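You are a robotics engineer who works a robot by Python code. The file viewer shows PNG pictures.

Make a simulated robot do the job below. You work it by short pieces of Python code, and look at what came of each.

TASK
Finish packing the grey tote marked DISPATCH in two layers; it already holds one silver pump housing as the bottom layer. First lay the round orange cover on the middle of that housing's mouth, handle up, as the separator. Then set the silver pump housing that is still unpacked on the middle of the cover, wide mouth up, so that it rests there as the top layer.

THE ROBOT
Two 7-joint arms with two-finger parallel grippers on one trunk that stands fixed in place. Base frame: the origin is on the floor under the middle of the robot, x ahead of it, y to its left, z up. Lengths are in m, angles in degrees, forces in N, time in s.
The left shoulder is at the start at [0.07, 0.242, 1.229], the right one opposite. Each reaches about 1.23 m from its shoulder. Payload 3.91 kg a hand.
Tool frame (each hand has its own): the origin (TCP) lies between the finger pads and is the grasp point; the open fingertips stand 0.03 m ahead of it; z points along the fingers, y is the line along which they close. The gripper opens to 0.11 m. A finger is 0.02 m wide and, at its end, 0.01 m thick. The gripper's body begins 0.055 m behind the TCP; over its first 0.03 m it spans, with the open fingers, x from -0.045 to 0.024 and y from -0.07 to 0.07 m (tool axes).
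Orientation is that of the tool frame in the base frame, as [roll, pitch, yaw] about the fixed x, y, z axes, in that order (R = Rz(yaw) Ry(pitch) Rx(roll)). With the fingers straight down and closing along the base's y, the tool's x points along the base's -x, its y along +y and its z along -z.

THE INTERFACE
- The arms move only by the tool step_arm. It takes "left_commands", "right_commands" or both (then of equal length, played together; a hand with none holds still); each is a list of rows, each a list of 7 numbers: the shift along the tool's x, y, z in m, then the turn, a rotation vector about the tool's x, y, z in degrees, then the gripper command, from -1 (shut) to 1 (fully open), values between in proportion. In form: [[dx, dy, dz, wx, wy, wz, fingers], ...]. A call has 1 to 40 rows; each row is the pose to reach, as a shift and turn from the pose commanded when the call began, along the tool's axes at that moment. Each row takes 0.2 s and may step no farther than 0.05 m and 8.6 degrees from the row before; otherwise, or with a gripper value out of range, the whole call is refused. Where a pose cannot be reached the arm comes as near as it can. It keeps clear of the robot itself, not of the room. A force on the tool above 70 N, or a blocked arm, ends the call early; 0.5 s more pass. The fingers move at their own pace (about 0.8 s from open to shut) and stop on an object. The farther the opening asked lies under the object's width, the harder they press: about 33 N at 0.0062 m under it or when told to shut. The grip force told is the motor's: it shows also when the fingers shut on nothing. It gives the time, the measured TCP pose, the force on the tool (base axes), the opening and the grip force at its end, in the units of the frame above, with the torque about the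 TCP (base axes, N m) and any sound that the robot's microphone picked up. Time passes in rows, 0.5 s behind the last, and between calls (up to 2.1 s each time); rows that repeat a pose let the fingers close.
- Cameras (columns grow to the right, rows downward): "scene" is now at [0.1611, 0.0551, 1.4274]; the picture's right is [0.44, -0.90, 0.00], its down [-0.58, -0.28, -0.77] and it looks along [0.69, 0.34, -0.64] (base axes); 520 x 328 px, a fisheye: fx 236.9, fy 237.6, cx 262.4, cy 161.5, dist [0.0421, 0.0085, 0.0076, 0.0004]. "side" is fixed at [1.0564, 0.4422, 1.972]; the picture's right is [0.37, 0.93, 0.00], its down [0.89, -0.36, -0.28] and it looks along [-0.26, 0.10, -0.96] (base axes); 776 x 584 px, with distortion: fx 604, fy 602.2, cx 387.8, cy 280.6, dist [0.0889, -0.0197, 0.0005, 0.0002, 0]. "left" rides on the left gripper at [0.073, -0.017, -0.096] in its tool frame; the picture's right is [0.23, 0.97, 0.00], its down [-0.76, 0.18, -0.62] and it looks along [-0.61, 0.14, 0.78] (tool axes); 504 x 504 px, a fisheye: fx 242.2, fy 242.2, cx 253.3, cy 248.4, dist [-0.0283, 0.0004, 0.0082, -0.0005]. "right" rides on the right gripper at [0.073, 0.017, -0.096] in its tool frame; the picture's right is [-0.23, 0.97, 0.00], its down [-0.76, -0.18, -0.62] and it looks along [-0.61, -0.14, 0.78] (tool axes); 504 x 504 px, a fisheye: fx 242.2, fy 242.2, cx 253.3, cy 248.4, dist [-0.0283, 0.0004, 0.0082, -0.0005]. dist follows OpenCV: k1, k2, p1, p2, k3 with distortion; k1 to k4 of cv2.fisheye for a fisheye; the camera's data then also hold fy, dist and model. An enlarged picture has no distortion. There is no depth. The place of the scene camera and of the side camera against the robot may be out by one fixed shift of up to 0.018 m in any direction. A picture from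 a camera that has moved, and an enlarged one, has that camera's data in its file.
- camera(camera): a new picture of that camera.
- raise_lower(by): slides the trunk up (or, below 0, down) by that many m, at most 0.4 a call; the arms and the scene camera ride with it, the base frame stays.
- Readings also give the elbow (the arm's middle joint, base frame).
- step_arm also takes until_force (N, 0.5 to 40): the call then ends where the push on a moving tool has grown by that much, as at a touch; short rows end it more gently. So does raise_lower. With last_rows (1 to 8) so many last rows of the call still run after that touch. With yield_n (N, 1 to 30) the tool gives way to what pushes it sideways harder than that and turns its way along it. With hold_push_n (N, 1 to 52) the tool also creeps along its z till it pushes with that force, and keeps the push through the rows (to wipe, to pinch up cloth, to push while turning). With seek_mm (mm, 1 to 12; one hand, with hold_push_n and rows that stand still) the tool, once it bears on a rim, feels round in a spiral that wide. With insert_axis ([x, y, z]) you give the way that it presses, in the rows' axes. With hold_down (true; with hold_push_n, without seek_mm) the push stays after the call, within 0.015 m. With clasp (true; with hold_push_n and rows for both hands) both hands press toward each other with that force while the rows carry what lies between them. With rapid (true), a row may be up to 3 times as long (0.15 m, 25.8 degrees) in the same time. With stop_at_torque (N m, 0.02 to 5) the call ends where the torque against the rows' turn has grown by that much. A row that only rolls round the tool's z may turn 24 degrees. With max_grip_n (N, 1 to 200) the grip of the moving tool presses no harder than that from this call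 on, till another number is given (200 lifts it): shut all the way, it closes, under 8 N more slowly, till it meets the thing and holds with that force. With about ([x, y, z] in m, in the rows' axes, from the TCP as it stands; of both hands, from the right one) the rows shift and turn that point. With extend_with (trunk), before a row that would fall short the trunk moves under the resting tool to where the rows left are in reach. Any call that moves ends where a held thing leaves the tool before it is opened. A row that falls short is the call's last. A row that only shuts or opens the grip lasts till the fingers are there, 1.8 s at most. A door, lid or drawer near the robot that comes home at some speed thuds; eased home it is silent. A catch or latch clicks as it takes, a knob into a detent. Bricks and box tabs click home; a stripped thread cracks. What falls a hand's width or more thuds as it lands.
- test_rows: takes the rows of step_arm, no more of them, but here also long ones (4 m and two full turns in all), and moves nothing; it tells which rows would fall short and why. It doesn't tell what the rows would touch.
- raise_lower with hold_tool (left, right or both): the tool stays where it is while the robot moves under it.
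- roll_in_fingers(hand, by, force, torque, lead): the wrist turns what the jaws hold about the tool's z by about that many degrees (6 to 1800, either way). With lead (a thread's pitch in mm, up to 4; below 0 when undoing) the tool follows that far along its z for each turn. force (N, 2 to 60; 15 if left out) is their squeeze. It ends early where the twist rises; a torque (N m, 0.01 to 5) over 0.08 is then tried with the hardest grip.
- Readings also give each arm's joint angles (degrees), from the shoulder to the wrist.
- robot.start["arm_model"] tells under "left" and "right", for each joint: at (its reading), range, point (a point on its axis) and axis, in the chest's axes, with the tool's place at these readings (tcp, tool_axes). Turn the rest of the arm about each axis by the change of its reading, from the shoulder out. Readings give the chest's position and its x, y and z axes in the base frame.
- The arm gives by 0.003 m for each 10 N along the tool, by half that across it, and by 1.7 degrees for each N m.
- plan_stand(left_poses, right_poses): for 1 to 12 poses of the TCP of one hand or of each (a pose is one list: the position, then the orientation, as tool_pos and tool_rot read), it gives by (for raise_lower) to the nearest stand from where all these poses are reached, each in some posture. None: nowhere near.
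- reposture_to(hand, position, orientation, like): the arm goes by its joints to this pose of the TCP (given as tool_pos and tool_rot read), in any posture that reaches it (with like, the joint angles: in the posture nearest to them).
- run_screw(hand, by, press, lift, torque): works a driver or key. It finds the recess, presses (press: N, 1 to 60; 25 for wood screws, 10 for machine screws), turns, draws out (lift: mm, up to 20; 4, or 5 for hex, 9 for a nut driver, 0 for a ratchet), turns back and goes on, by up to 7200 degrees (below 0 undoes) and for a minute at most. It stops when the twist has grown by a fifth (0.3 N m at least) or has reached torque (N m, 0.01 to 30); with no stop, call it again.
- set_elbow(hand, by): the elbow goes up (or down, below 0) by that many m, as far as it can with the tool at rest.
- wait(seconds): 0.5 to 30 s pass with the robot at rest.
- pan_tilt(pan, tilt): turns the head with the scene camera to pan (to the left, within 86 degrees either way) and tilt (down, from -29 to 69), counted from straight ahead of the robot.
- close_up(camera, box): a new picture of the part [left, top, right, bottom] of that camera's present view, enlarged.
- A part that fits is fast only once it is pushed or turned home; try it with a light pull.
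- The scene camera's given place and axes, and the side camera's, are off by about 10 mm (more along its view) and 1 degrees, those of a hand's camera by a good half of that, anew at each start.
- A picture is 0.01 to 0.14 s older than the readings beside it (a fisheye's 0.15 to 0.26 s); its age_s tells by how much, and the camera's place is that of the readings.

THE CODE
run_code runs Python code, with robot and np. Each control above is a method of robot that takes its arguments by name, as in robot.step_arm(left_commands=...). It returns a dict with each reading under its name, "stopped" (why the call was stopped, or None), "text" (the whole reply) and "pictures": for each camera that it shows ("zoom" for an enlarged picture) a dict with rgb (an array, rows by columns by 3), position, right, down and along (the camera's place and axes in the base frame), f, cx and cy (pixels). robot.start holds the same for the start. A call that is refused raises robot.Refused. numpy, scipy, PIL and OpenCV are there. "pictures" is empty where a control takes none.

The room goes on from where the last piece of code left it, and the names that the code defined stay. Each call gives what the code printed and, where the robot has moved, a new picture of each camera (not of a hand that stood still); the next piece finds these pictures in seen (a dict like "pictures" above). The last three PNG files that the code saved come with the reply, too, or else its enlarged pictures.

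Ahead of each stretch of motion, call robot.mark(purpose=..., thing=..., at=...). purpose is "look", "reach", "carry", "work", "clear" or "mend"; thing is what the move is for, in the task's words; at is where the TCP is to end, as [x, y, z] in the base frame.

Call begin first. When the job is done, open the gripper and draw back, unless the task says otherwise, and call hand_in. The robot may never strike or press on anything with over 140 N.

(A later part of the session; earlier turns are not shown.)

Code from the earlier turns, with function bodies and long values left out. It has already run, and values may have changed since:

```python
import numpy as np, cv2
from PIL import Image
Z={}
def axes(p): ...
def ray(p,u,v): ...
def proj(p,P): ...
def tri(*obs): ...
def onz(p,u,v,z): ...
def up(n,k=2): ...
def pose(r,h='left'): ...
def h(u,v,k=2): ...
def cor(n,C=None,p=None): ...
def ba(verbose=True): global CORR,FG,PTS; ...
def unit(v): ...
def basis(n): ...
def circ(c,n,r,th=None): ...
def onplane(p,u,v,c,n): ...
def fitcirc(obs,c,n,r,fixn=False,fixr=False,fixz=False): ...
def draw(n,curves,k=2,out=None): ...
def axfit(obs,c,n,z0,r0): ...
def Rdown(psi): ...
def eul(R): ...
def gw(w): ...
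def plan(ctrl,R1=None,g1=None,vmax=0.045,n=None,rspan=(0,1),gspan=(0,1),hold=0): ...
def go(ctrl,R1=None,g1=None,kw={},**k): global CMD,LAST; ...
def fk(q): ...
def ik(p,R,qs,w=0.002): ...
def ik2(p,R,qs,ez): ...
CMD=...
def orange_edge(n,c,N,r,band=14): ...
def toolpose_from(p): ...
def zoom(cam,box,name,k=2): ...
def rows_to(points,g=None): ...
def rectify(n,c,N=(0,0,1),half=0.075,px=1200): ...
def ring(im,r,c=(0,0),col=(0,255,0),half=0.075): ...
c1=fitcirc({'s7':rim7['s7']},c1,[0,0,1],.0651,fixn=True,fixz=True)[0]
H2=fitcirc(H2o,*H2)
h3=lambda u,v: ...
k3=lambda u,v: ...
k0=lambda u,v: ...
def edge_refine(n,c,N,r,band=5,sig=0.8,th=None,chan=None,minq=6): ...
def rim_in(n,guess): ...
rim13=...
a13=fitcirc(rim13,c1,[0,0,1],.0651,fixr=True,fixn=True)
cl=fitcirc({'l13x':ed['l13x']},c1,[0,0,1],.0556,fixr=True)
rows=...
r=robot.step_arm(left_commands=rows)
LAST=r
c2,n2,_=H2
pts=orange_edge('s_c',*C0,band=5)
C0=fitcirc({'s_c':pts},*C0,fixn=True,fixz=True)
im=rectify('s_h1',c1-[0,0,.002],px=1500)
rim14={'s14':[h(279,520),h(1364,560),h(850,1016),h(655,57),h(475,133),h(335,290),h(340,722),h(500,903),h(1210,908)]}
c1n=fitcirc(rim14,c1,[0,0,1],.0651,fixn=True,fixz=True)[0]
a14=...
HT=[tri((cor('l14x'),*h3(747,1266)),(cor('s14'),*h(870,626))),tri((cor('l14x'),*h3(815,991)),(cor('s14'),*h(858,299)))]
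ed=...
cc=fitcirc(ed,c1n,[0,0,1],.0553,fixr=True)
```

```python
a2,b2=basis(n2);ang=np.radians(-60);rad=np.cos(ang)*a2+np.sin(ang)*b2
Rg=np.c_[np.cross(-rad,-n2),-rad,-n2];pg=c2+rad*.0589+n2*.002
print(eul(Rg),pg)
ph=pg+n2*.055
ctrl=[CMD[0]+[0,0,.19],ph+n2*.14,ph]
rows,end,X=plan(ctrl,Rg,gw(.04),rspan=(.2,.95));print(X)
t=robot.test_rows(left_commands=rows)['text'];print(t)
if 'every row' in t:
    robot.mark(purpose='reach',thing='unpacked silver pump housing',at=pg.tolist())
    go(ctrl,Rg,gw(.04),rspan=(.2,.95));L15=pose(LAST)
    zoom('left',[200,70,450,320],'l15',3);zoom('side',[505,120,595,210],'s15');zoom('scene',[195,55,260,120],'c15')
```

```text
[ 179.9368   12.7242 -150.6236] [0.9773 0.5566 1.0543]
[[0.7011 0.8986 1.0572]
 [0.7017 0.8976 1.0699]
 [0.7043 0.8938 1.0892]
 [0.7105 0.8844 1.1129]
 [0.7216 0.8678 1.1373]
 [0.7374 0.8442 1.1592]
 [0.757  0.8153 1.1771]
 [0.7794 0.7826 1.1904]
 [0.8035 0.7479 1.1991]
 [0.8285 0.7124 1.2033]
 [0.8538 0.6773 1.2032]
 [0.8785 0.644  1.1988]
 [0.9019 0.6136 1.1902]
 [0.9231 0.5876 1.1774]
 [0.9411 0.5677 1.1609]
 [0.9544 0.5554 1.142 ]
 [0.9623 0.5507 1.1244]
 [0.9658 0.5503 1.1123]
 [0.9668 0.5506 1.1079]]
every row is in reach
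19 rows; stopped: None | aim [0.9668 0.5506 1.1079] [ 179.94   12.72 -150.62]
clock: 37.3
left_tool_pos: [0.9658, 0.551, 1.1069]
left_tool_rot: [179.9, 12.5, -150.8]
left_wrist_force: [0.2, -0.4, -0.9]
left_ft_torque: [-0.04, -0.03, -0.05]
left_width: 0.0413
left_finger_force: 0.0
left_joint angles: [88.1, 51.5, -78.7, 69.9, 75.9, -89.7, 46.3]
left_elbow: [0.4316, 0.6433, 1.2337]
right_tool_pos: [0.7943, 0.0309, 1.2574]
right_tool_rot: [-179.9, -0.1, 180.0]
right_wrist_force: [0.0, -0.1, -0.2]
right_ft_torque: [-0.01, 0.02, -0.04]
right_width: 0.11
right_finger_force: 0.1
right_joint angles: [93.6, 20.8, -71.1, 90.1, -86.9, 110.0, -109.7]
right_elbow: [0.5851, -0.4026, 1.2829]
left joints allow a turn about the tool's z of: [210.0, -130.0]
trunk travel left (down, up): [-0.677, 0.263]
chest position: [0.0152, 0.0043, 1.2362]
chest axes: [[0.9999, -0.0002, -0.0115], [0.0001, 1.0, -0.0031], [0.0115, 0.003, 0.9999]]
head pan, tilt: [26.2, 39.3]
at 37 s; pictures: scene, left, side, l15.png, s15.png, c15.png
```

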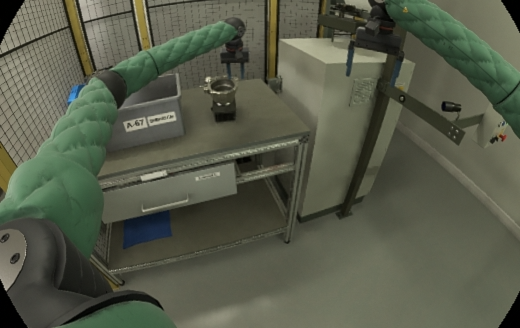

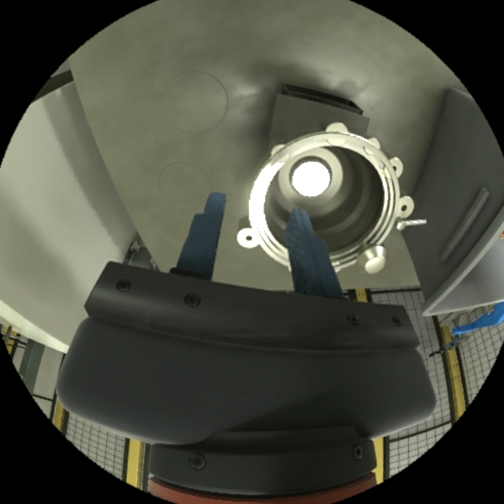

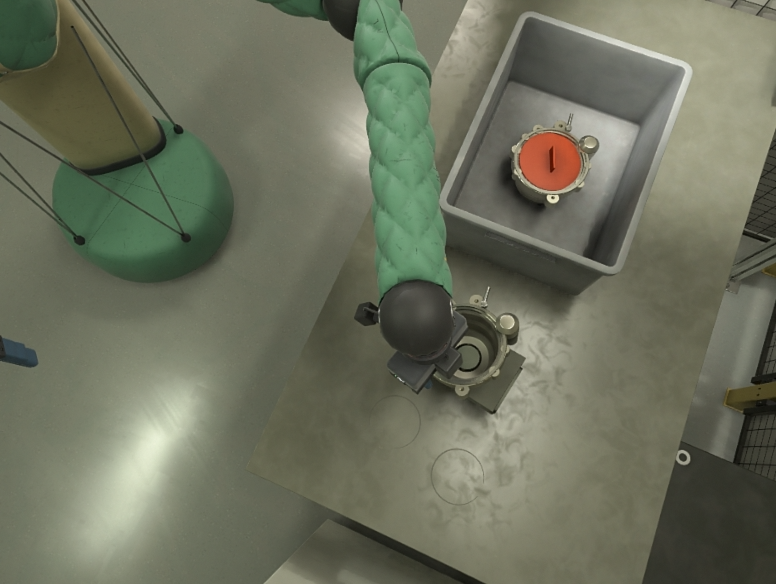

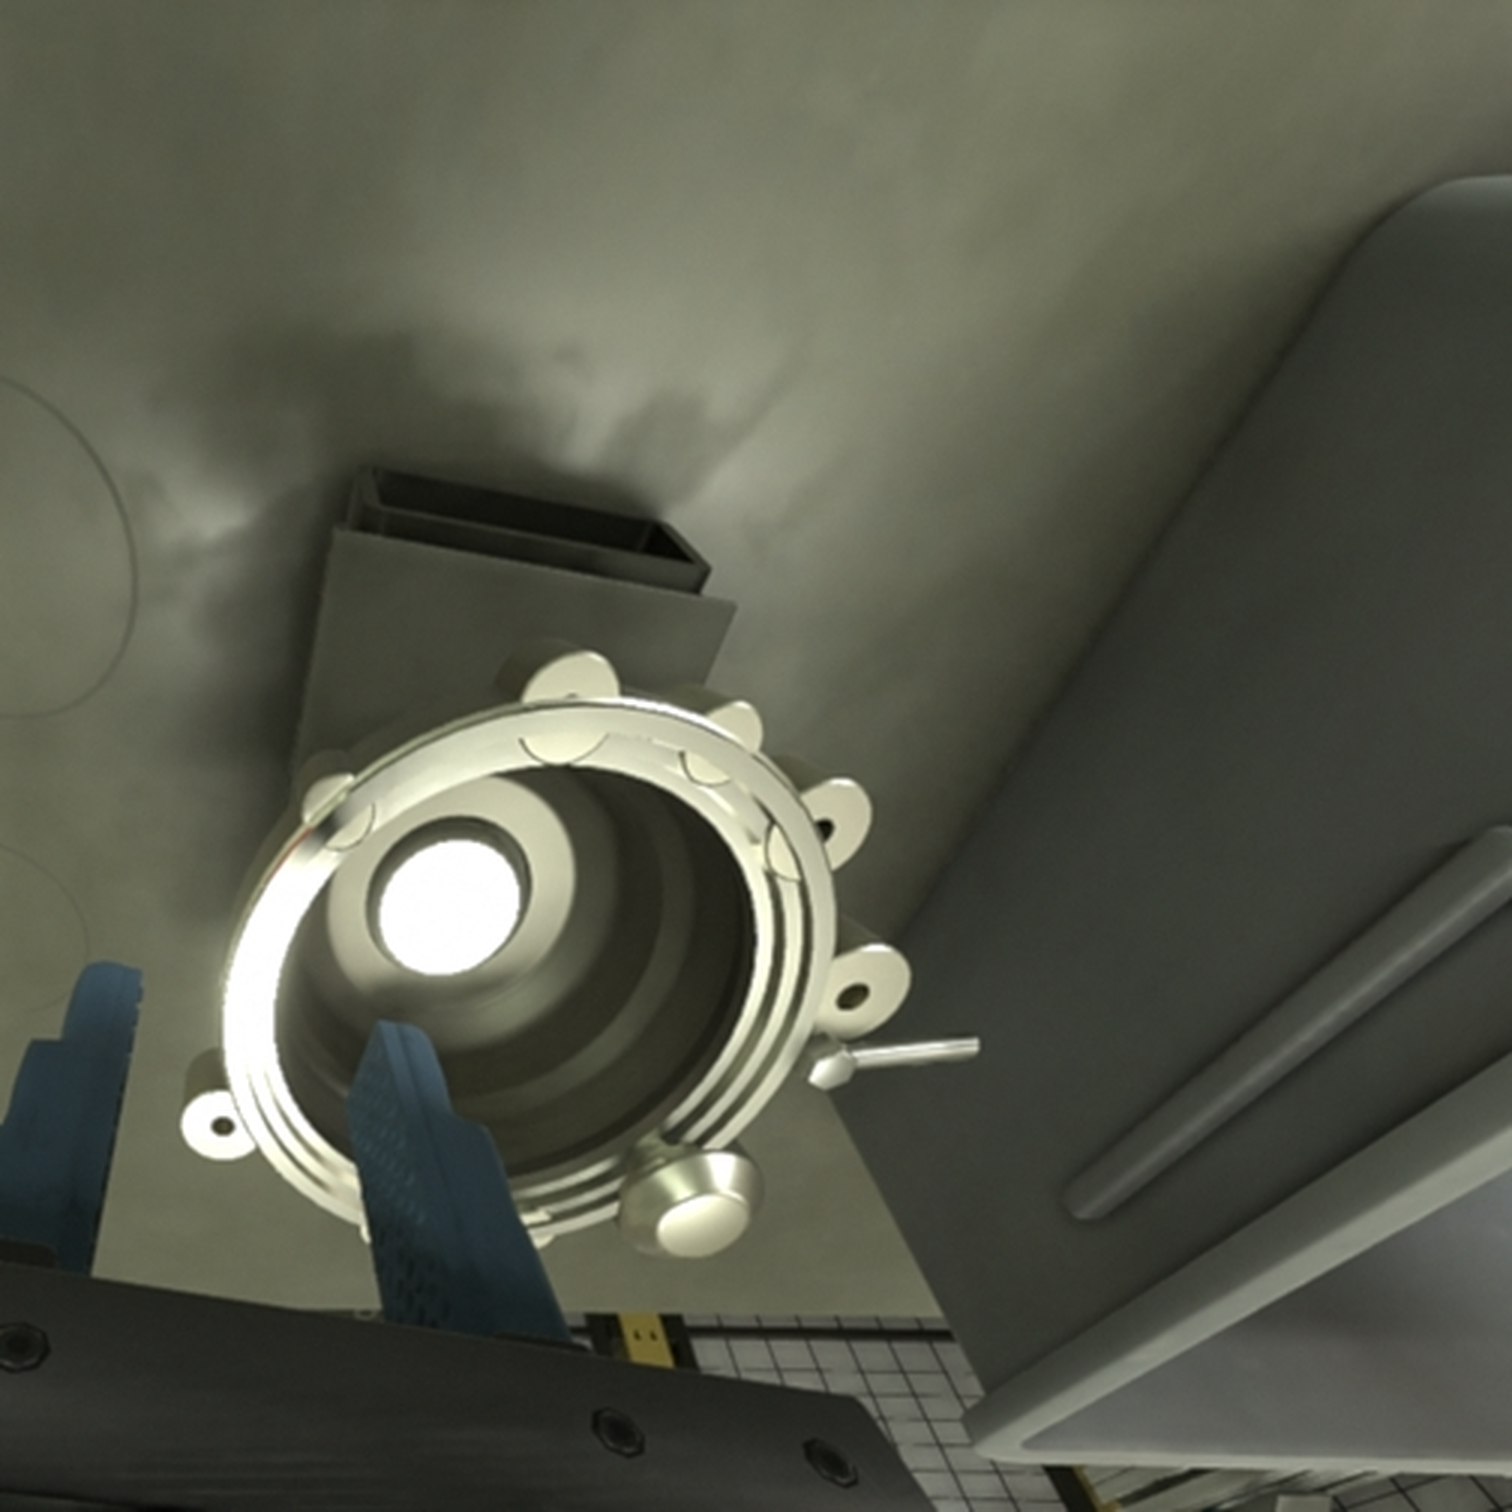

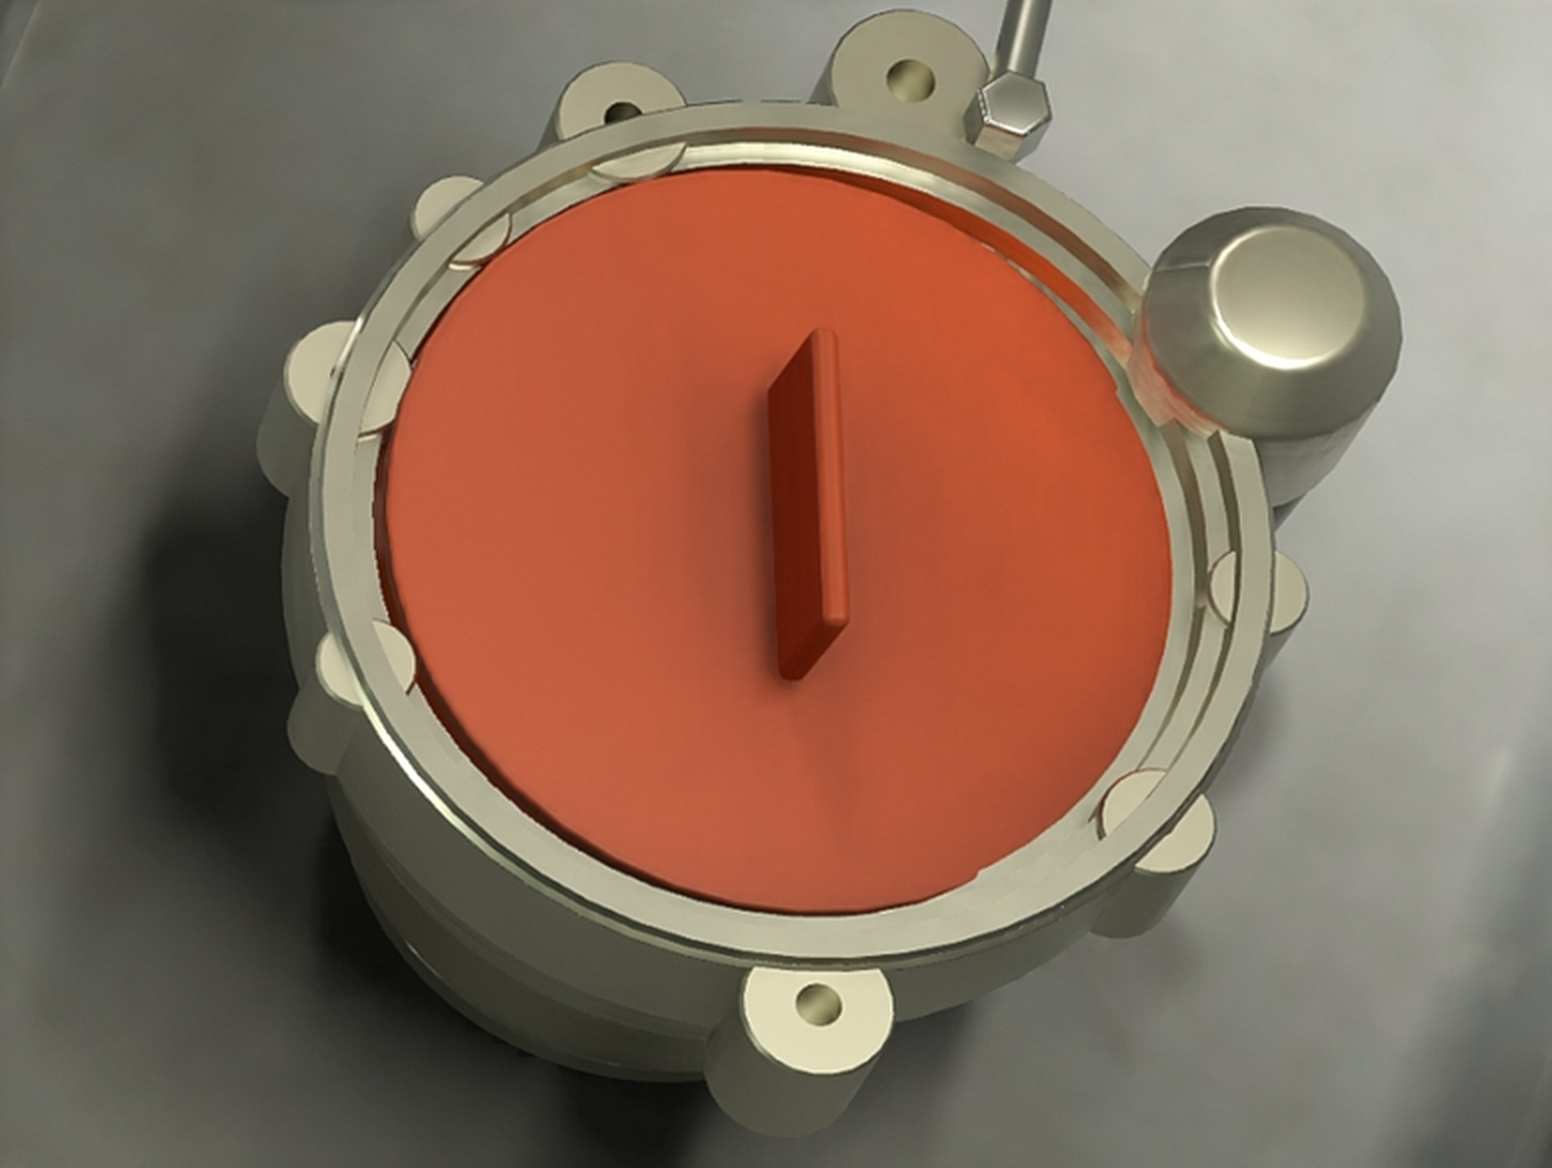

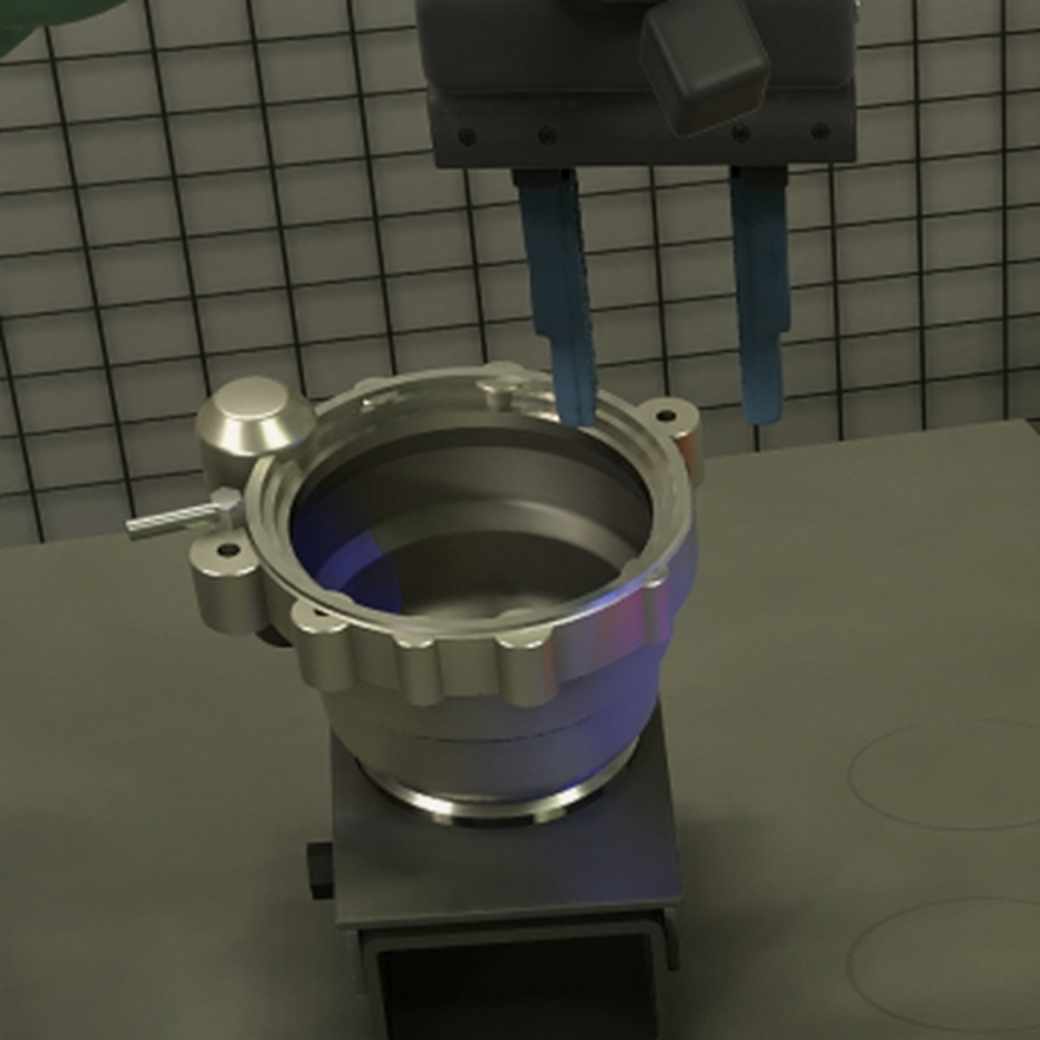

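```python
rim15={'l15':[h3(580,697),h3(222,1020),h3(835,930),h3(305,822),h3(400,748),h3(710,714),h3(800,795),h3(810,1035),h3(735,1140),h3(600,1222),h3(256,1143),h3(340,1213),h3(250,903)]}
a15=fitcirc(rim15,c2,n2,.0651,fixr=True)
tp=toolpose_from(Z['l15']);print('rim in tool',(a15[0]-tp[0])@tp[1],a15[1]@tp[1],a15[0]-c2)
hole15={'l15':[h3(465,815),h3(369,915),h3(531,880),h3(435,976),h3(400,847),h3(505,945)]}
axfit(hole15,a15[0],a15[1],-.08,.024)
hh=fitcirc({**hole15,'s14_h2':[h(797,562),h(611,738),h(983,742),h(797,919),h(665,613),h(928,867)]},c2-n2*.08,n2,.0245,fixn=True);ax=c2-hh[0];print(np.linalg.norm(ax),unit(ax))
print(tri((cor('l15'),*h3(223,1126)),(cor('s_h2'),355,476)),tri((cor('l15'),*h3(852,996)),(cor('s_h2'),415.5,108)))
```

```text
c [0.9485 0.61   1.0499] n [-0.1913 -0.1463  0.9706] tilt 13.94 r 0.0651 med 0.14
rim in tool [0.0009 0.0604 0.058 ] [ 0.0226 -0.0342 -0.9992] [-0.0003  0.0018 -0.0025]
z,r [-0.081   0.0238] [ 0.7  0.5 -0.2  0.4 -0.9 -0.4]
c [0.9635 0.6191 0.9746] n [-0.1914 -0.109   0.9754] tilt 12.72 r 0.0243 med 0.09
0.07992029284520073 [-0.1842 -0.1364  0.9734]
(array([1.0122, 0.5795, 1.0578]), array([0.0006, 0.0006])) (array([0.895 , 0.6566, 1.0458]), array([0.0002, 0.0002]))
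at 37 s; pictures: none, as the robot has not moved
```

```python
pg=CMD[0]+Rg@np.array([0.0005,.0012,.056])
robot.mark(purpose='reach',thing='unpacked silver pump housing',at=pg.tolist())
go([pg],g1=gw(.034),vmax=.018)
zoom('left',[200,100,470,370],'l16',3);zoom('scene',[195,55,260,120],'c16')
draw('l16',[circ((c2+a15[0])/2,n2,.0651)],3)
```

```text
5 rows; stopped: None | aim [0.9765 0.5575 1.0532] [ 179.94   12.72 -150.62]
clock: 38.9
left_tool_pos: [0.9756, 0.5557, 1.0511]
left_tool_rot: [180.0, 12.8, -150.9]
left_wrist_force: [0.4, 0.8, -0.3]
left_ft_torque: [0.01, 0.0, 0.01]
left_width: 0.0335
left_finger_force: 0.1
left_joint angles: [84.3, 51.0, -78.4, 68.2, 74.4, -85.8, 45.7]
left_elbow: [0.4385, 0.641, 1.2061]
right_tool_pos: [0.794, 0.0309, 1.2576]
right_tool_rot: [-179.9, -0.1, 180.0]
right_wrist_force: [-0.4, 0.0, -0.1]
right_ft_torque: [-0.01, 0.0, -0.02]
right_width: 0.11
right_finger_force: 0.1
right_joint angles: [93.6, 20.8, -71.1, 90.1, -86.9, 110.0, -109.7]
right_elbow: [0.5851, -0.4026, 1.2829]
left joints allow a turn about the tool's z of: [210.0, -130.0]
trunk travel left (down, up): [-0.682, 0.258]
chest position: [0.015, 0.0043, 1.2362]
chest axes: [[0.9999, 0.0, -0.0113], [0.0, 1.0, -0.0031], [0.0113, 0.0031, 0.9999]]
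head pan, tilt: [26.2, 39.3]
at 39 s; pictures: scene, left, side, l16.png, c16.png, l16_o.png
```

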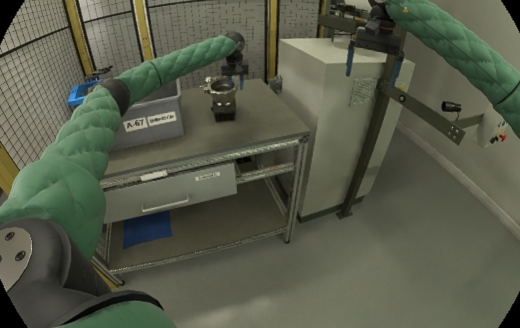

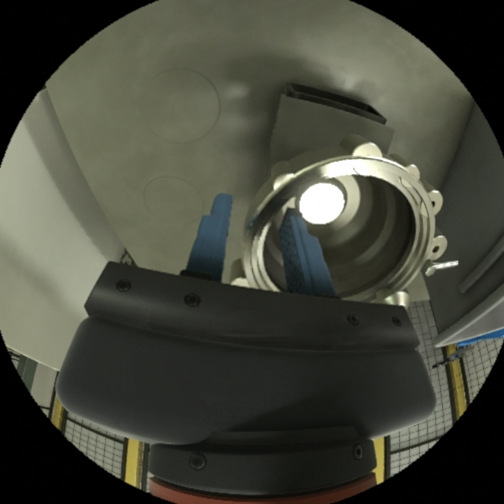

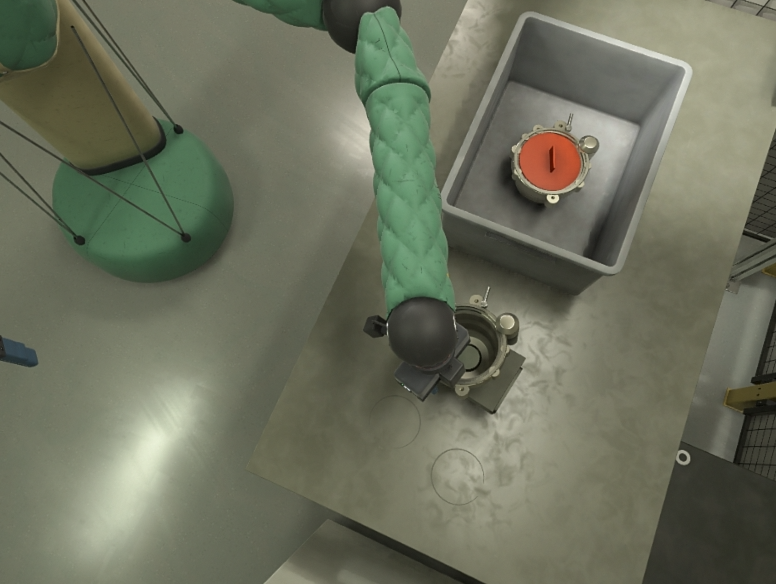

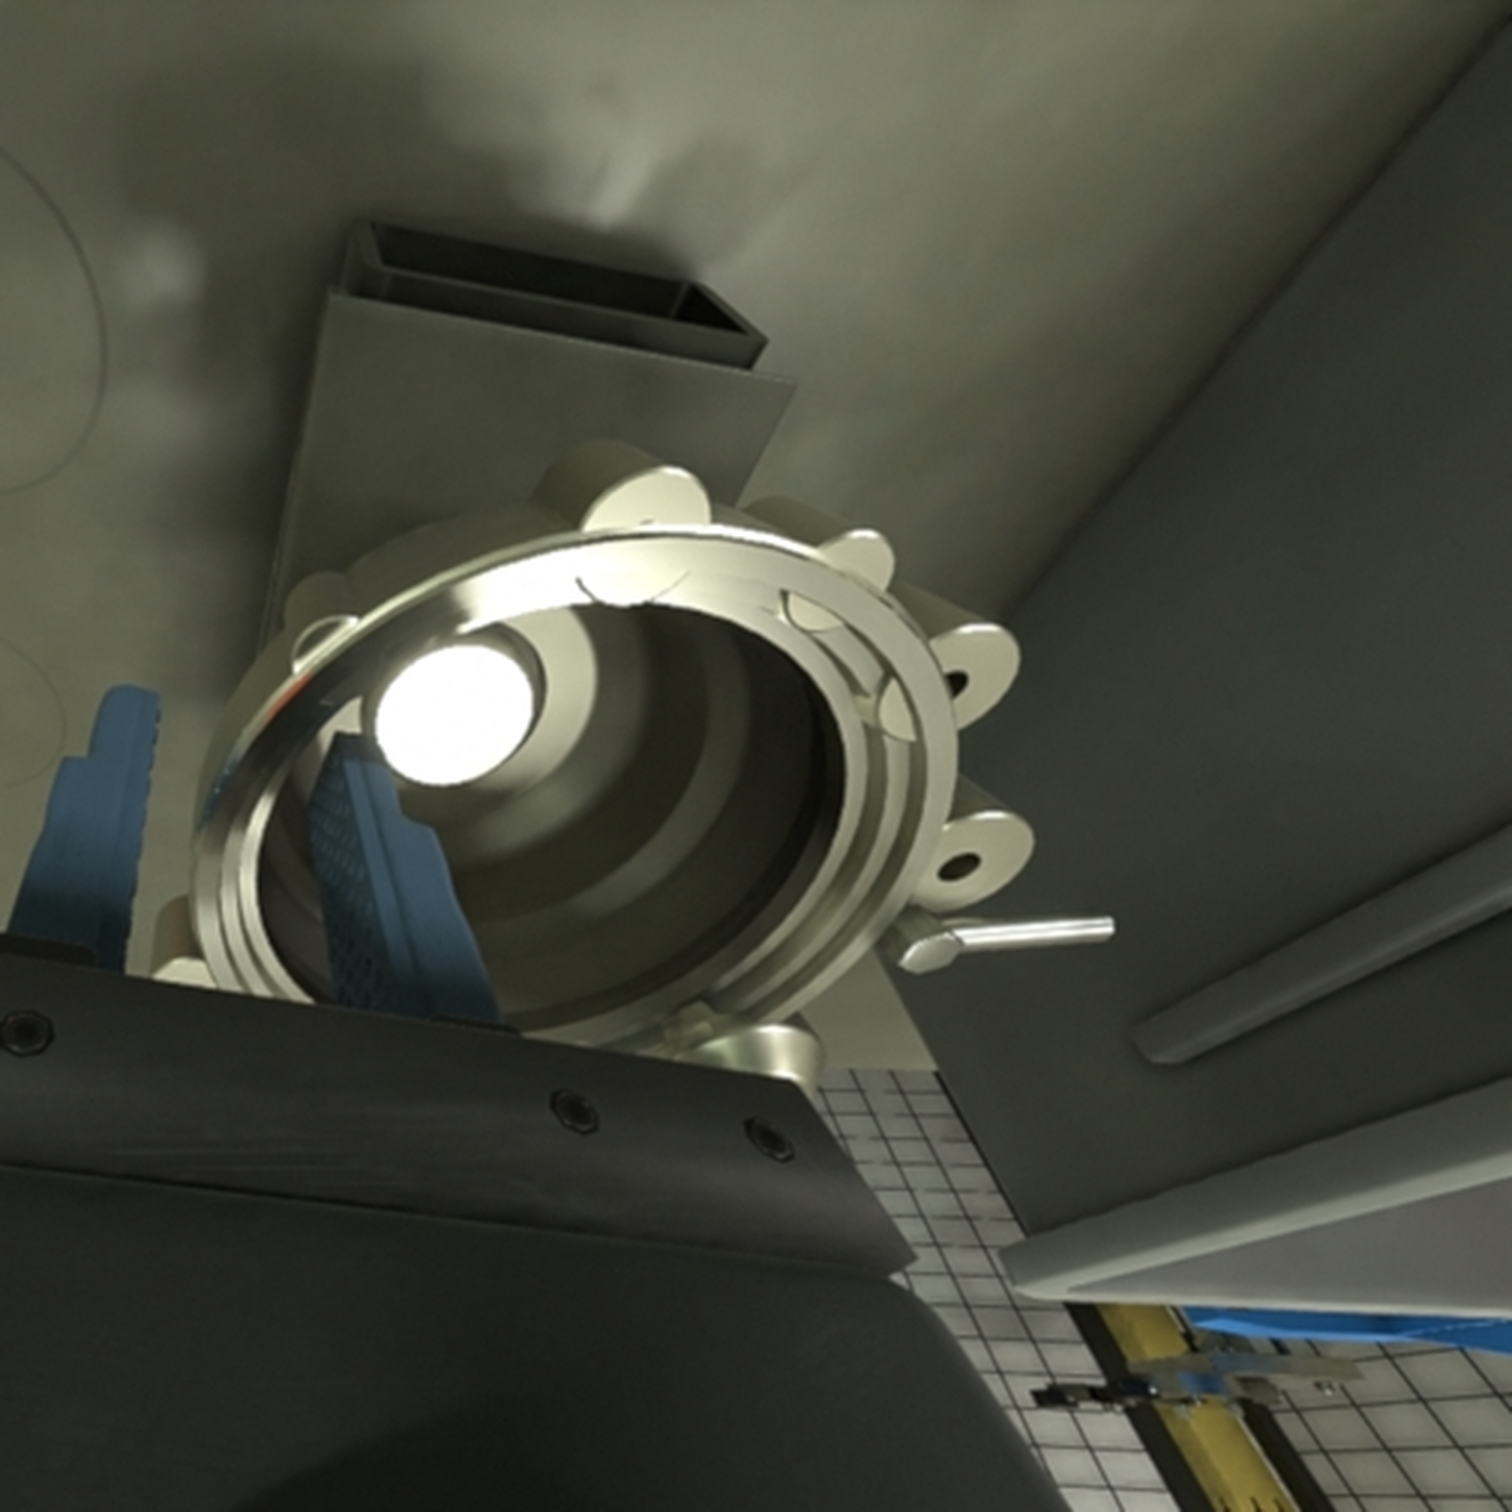

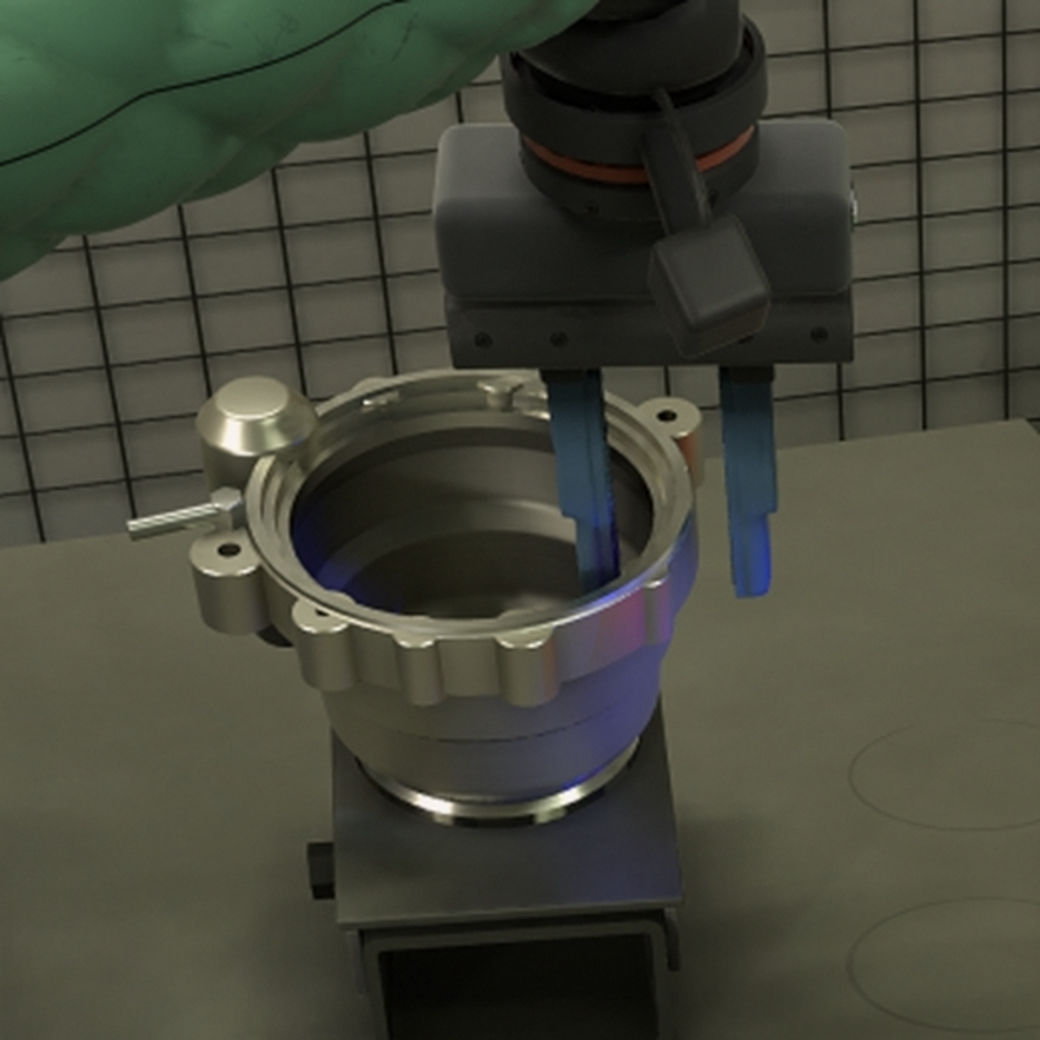

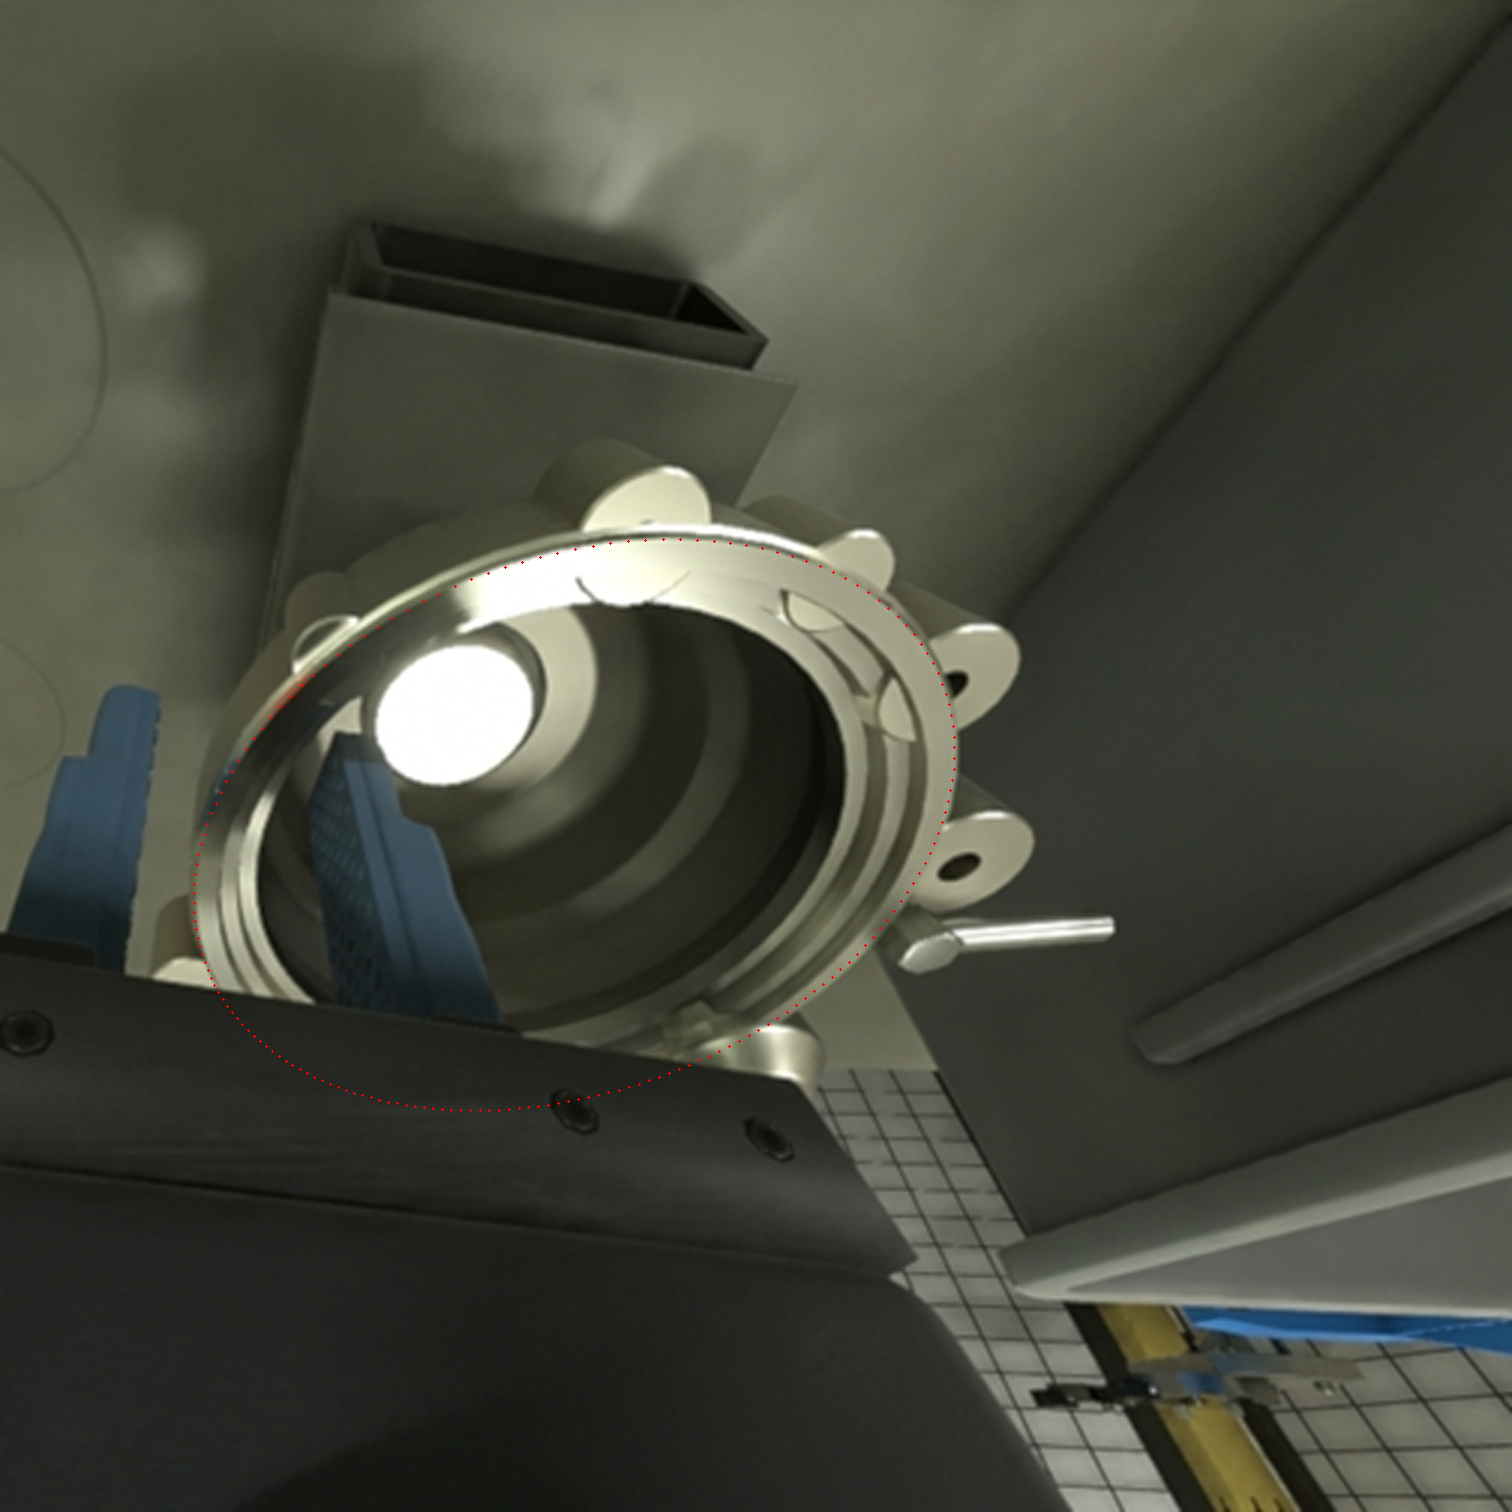

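```python
r=robot.step_arm(left_commands=[[0,0,0,0,0,0,-1]]);CMD[2]=-1
print({k:r[k] for k in ['left_width','left_finger_force','left_wrist_force','left_ft_torque','left_tool_pos']})
zoom('left',[200,100,470,370],'l17',3)
if 0.006<r['left_width']<0.022:
    robot.mark(purpose='carry',thing='unpacked silver pump housing',at=[0.677,0.84,1.08])
    go([CMD[0]+n2*.028],vmax=.011)
    zoom('left',[200,100,470,370],'l18',3);zoom('scene',[195,55,260,120],'c18')
```

```text
{'left_width': 0.013, 'left_finger_force': 32.9, 'left_wrist_force': [-3.3, -1.0, 0.3], 'left_ft_torque': [0.53, 0.22, 0.28], 'left_tool_pos': [0.9757, 0.5585, 1.0528]}
4 rows; stopped: None | aim [0.9711 0.5545 1.0805] [ 179.94   12.72 -150.62]
clock: 41.0
left_tool_pos: [0.9709, 0.5552, 1.0731]
left_tool_rot: [-179.4, 12.0, -150.5]
left_wrist_force: [-3.0, 4.5, -14.8]
left_ft_torque: [-0.52, 0.02, 0.12]
left_width: 0.0115
left_finger_force: 32.5
left_joint angles: [85.1, 51.5, -77.7, 69.2, 75.3, -87.4, 46.2]
left_elbow: [0.4359, 0.642, 1.2169]
right_tool_pos: [0.7945, 0.0306, 1.2572]
right_tool_rot: [-179.9, -0.1, 180.0]
right_wrist_force: [0.2, 0.3, -0.1]
right_ft_torque: [0.01, 0.0, -0.01]
right_width: 0.11
right_finger_force: 0.0
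right_joint angles: [93.4, 21.1, -71.1, 90.6, -87.0, 109.7, -109.6]
right_elbow: [0.5837, -0.4055, 1.2826]
left joints allow a turn about the tool's z of: [210.0, -130.0]
trunk travel left (down, up): [-0.682, 0.258]
chest position: [0.0158, 0.0042, 1.2411]
chest axes: [[0.9999, -0.0003, -0.0129], [0.0003, 1.0, -0.0043], [0.0129, 0.0043, 0.9999]]
head pan, tilt: [26.2, 39.3]
at 41 s; pictures: scene, left, side, l17.png, l18.png, c18.png
```

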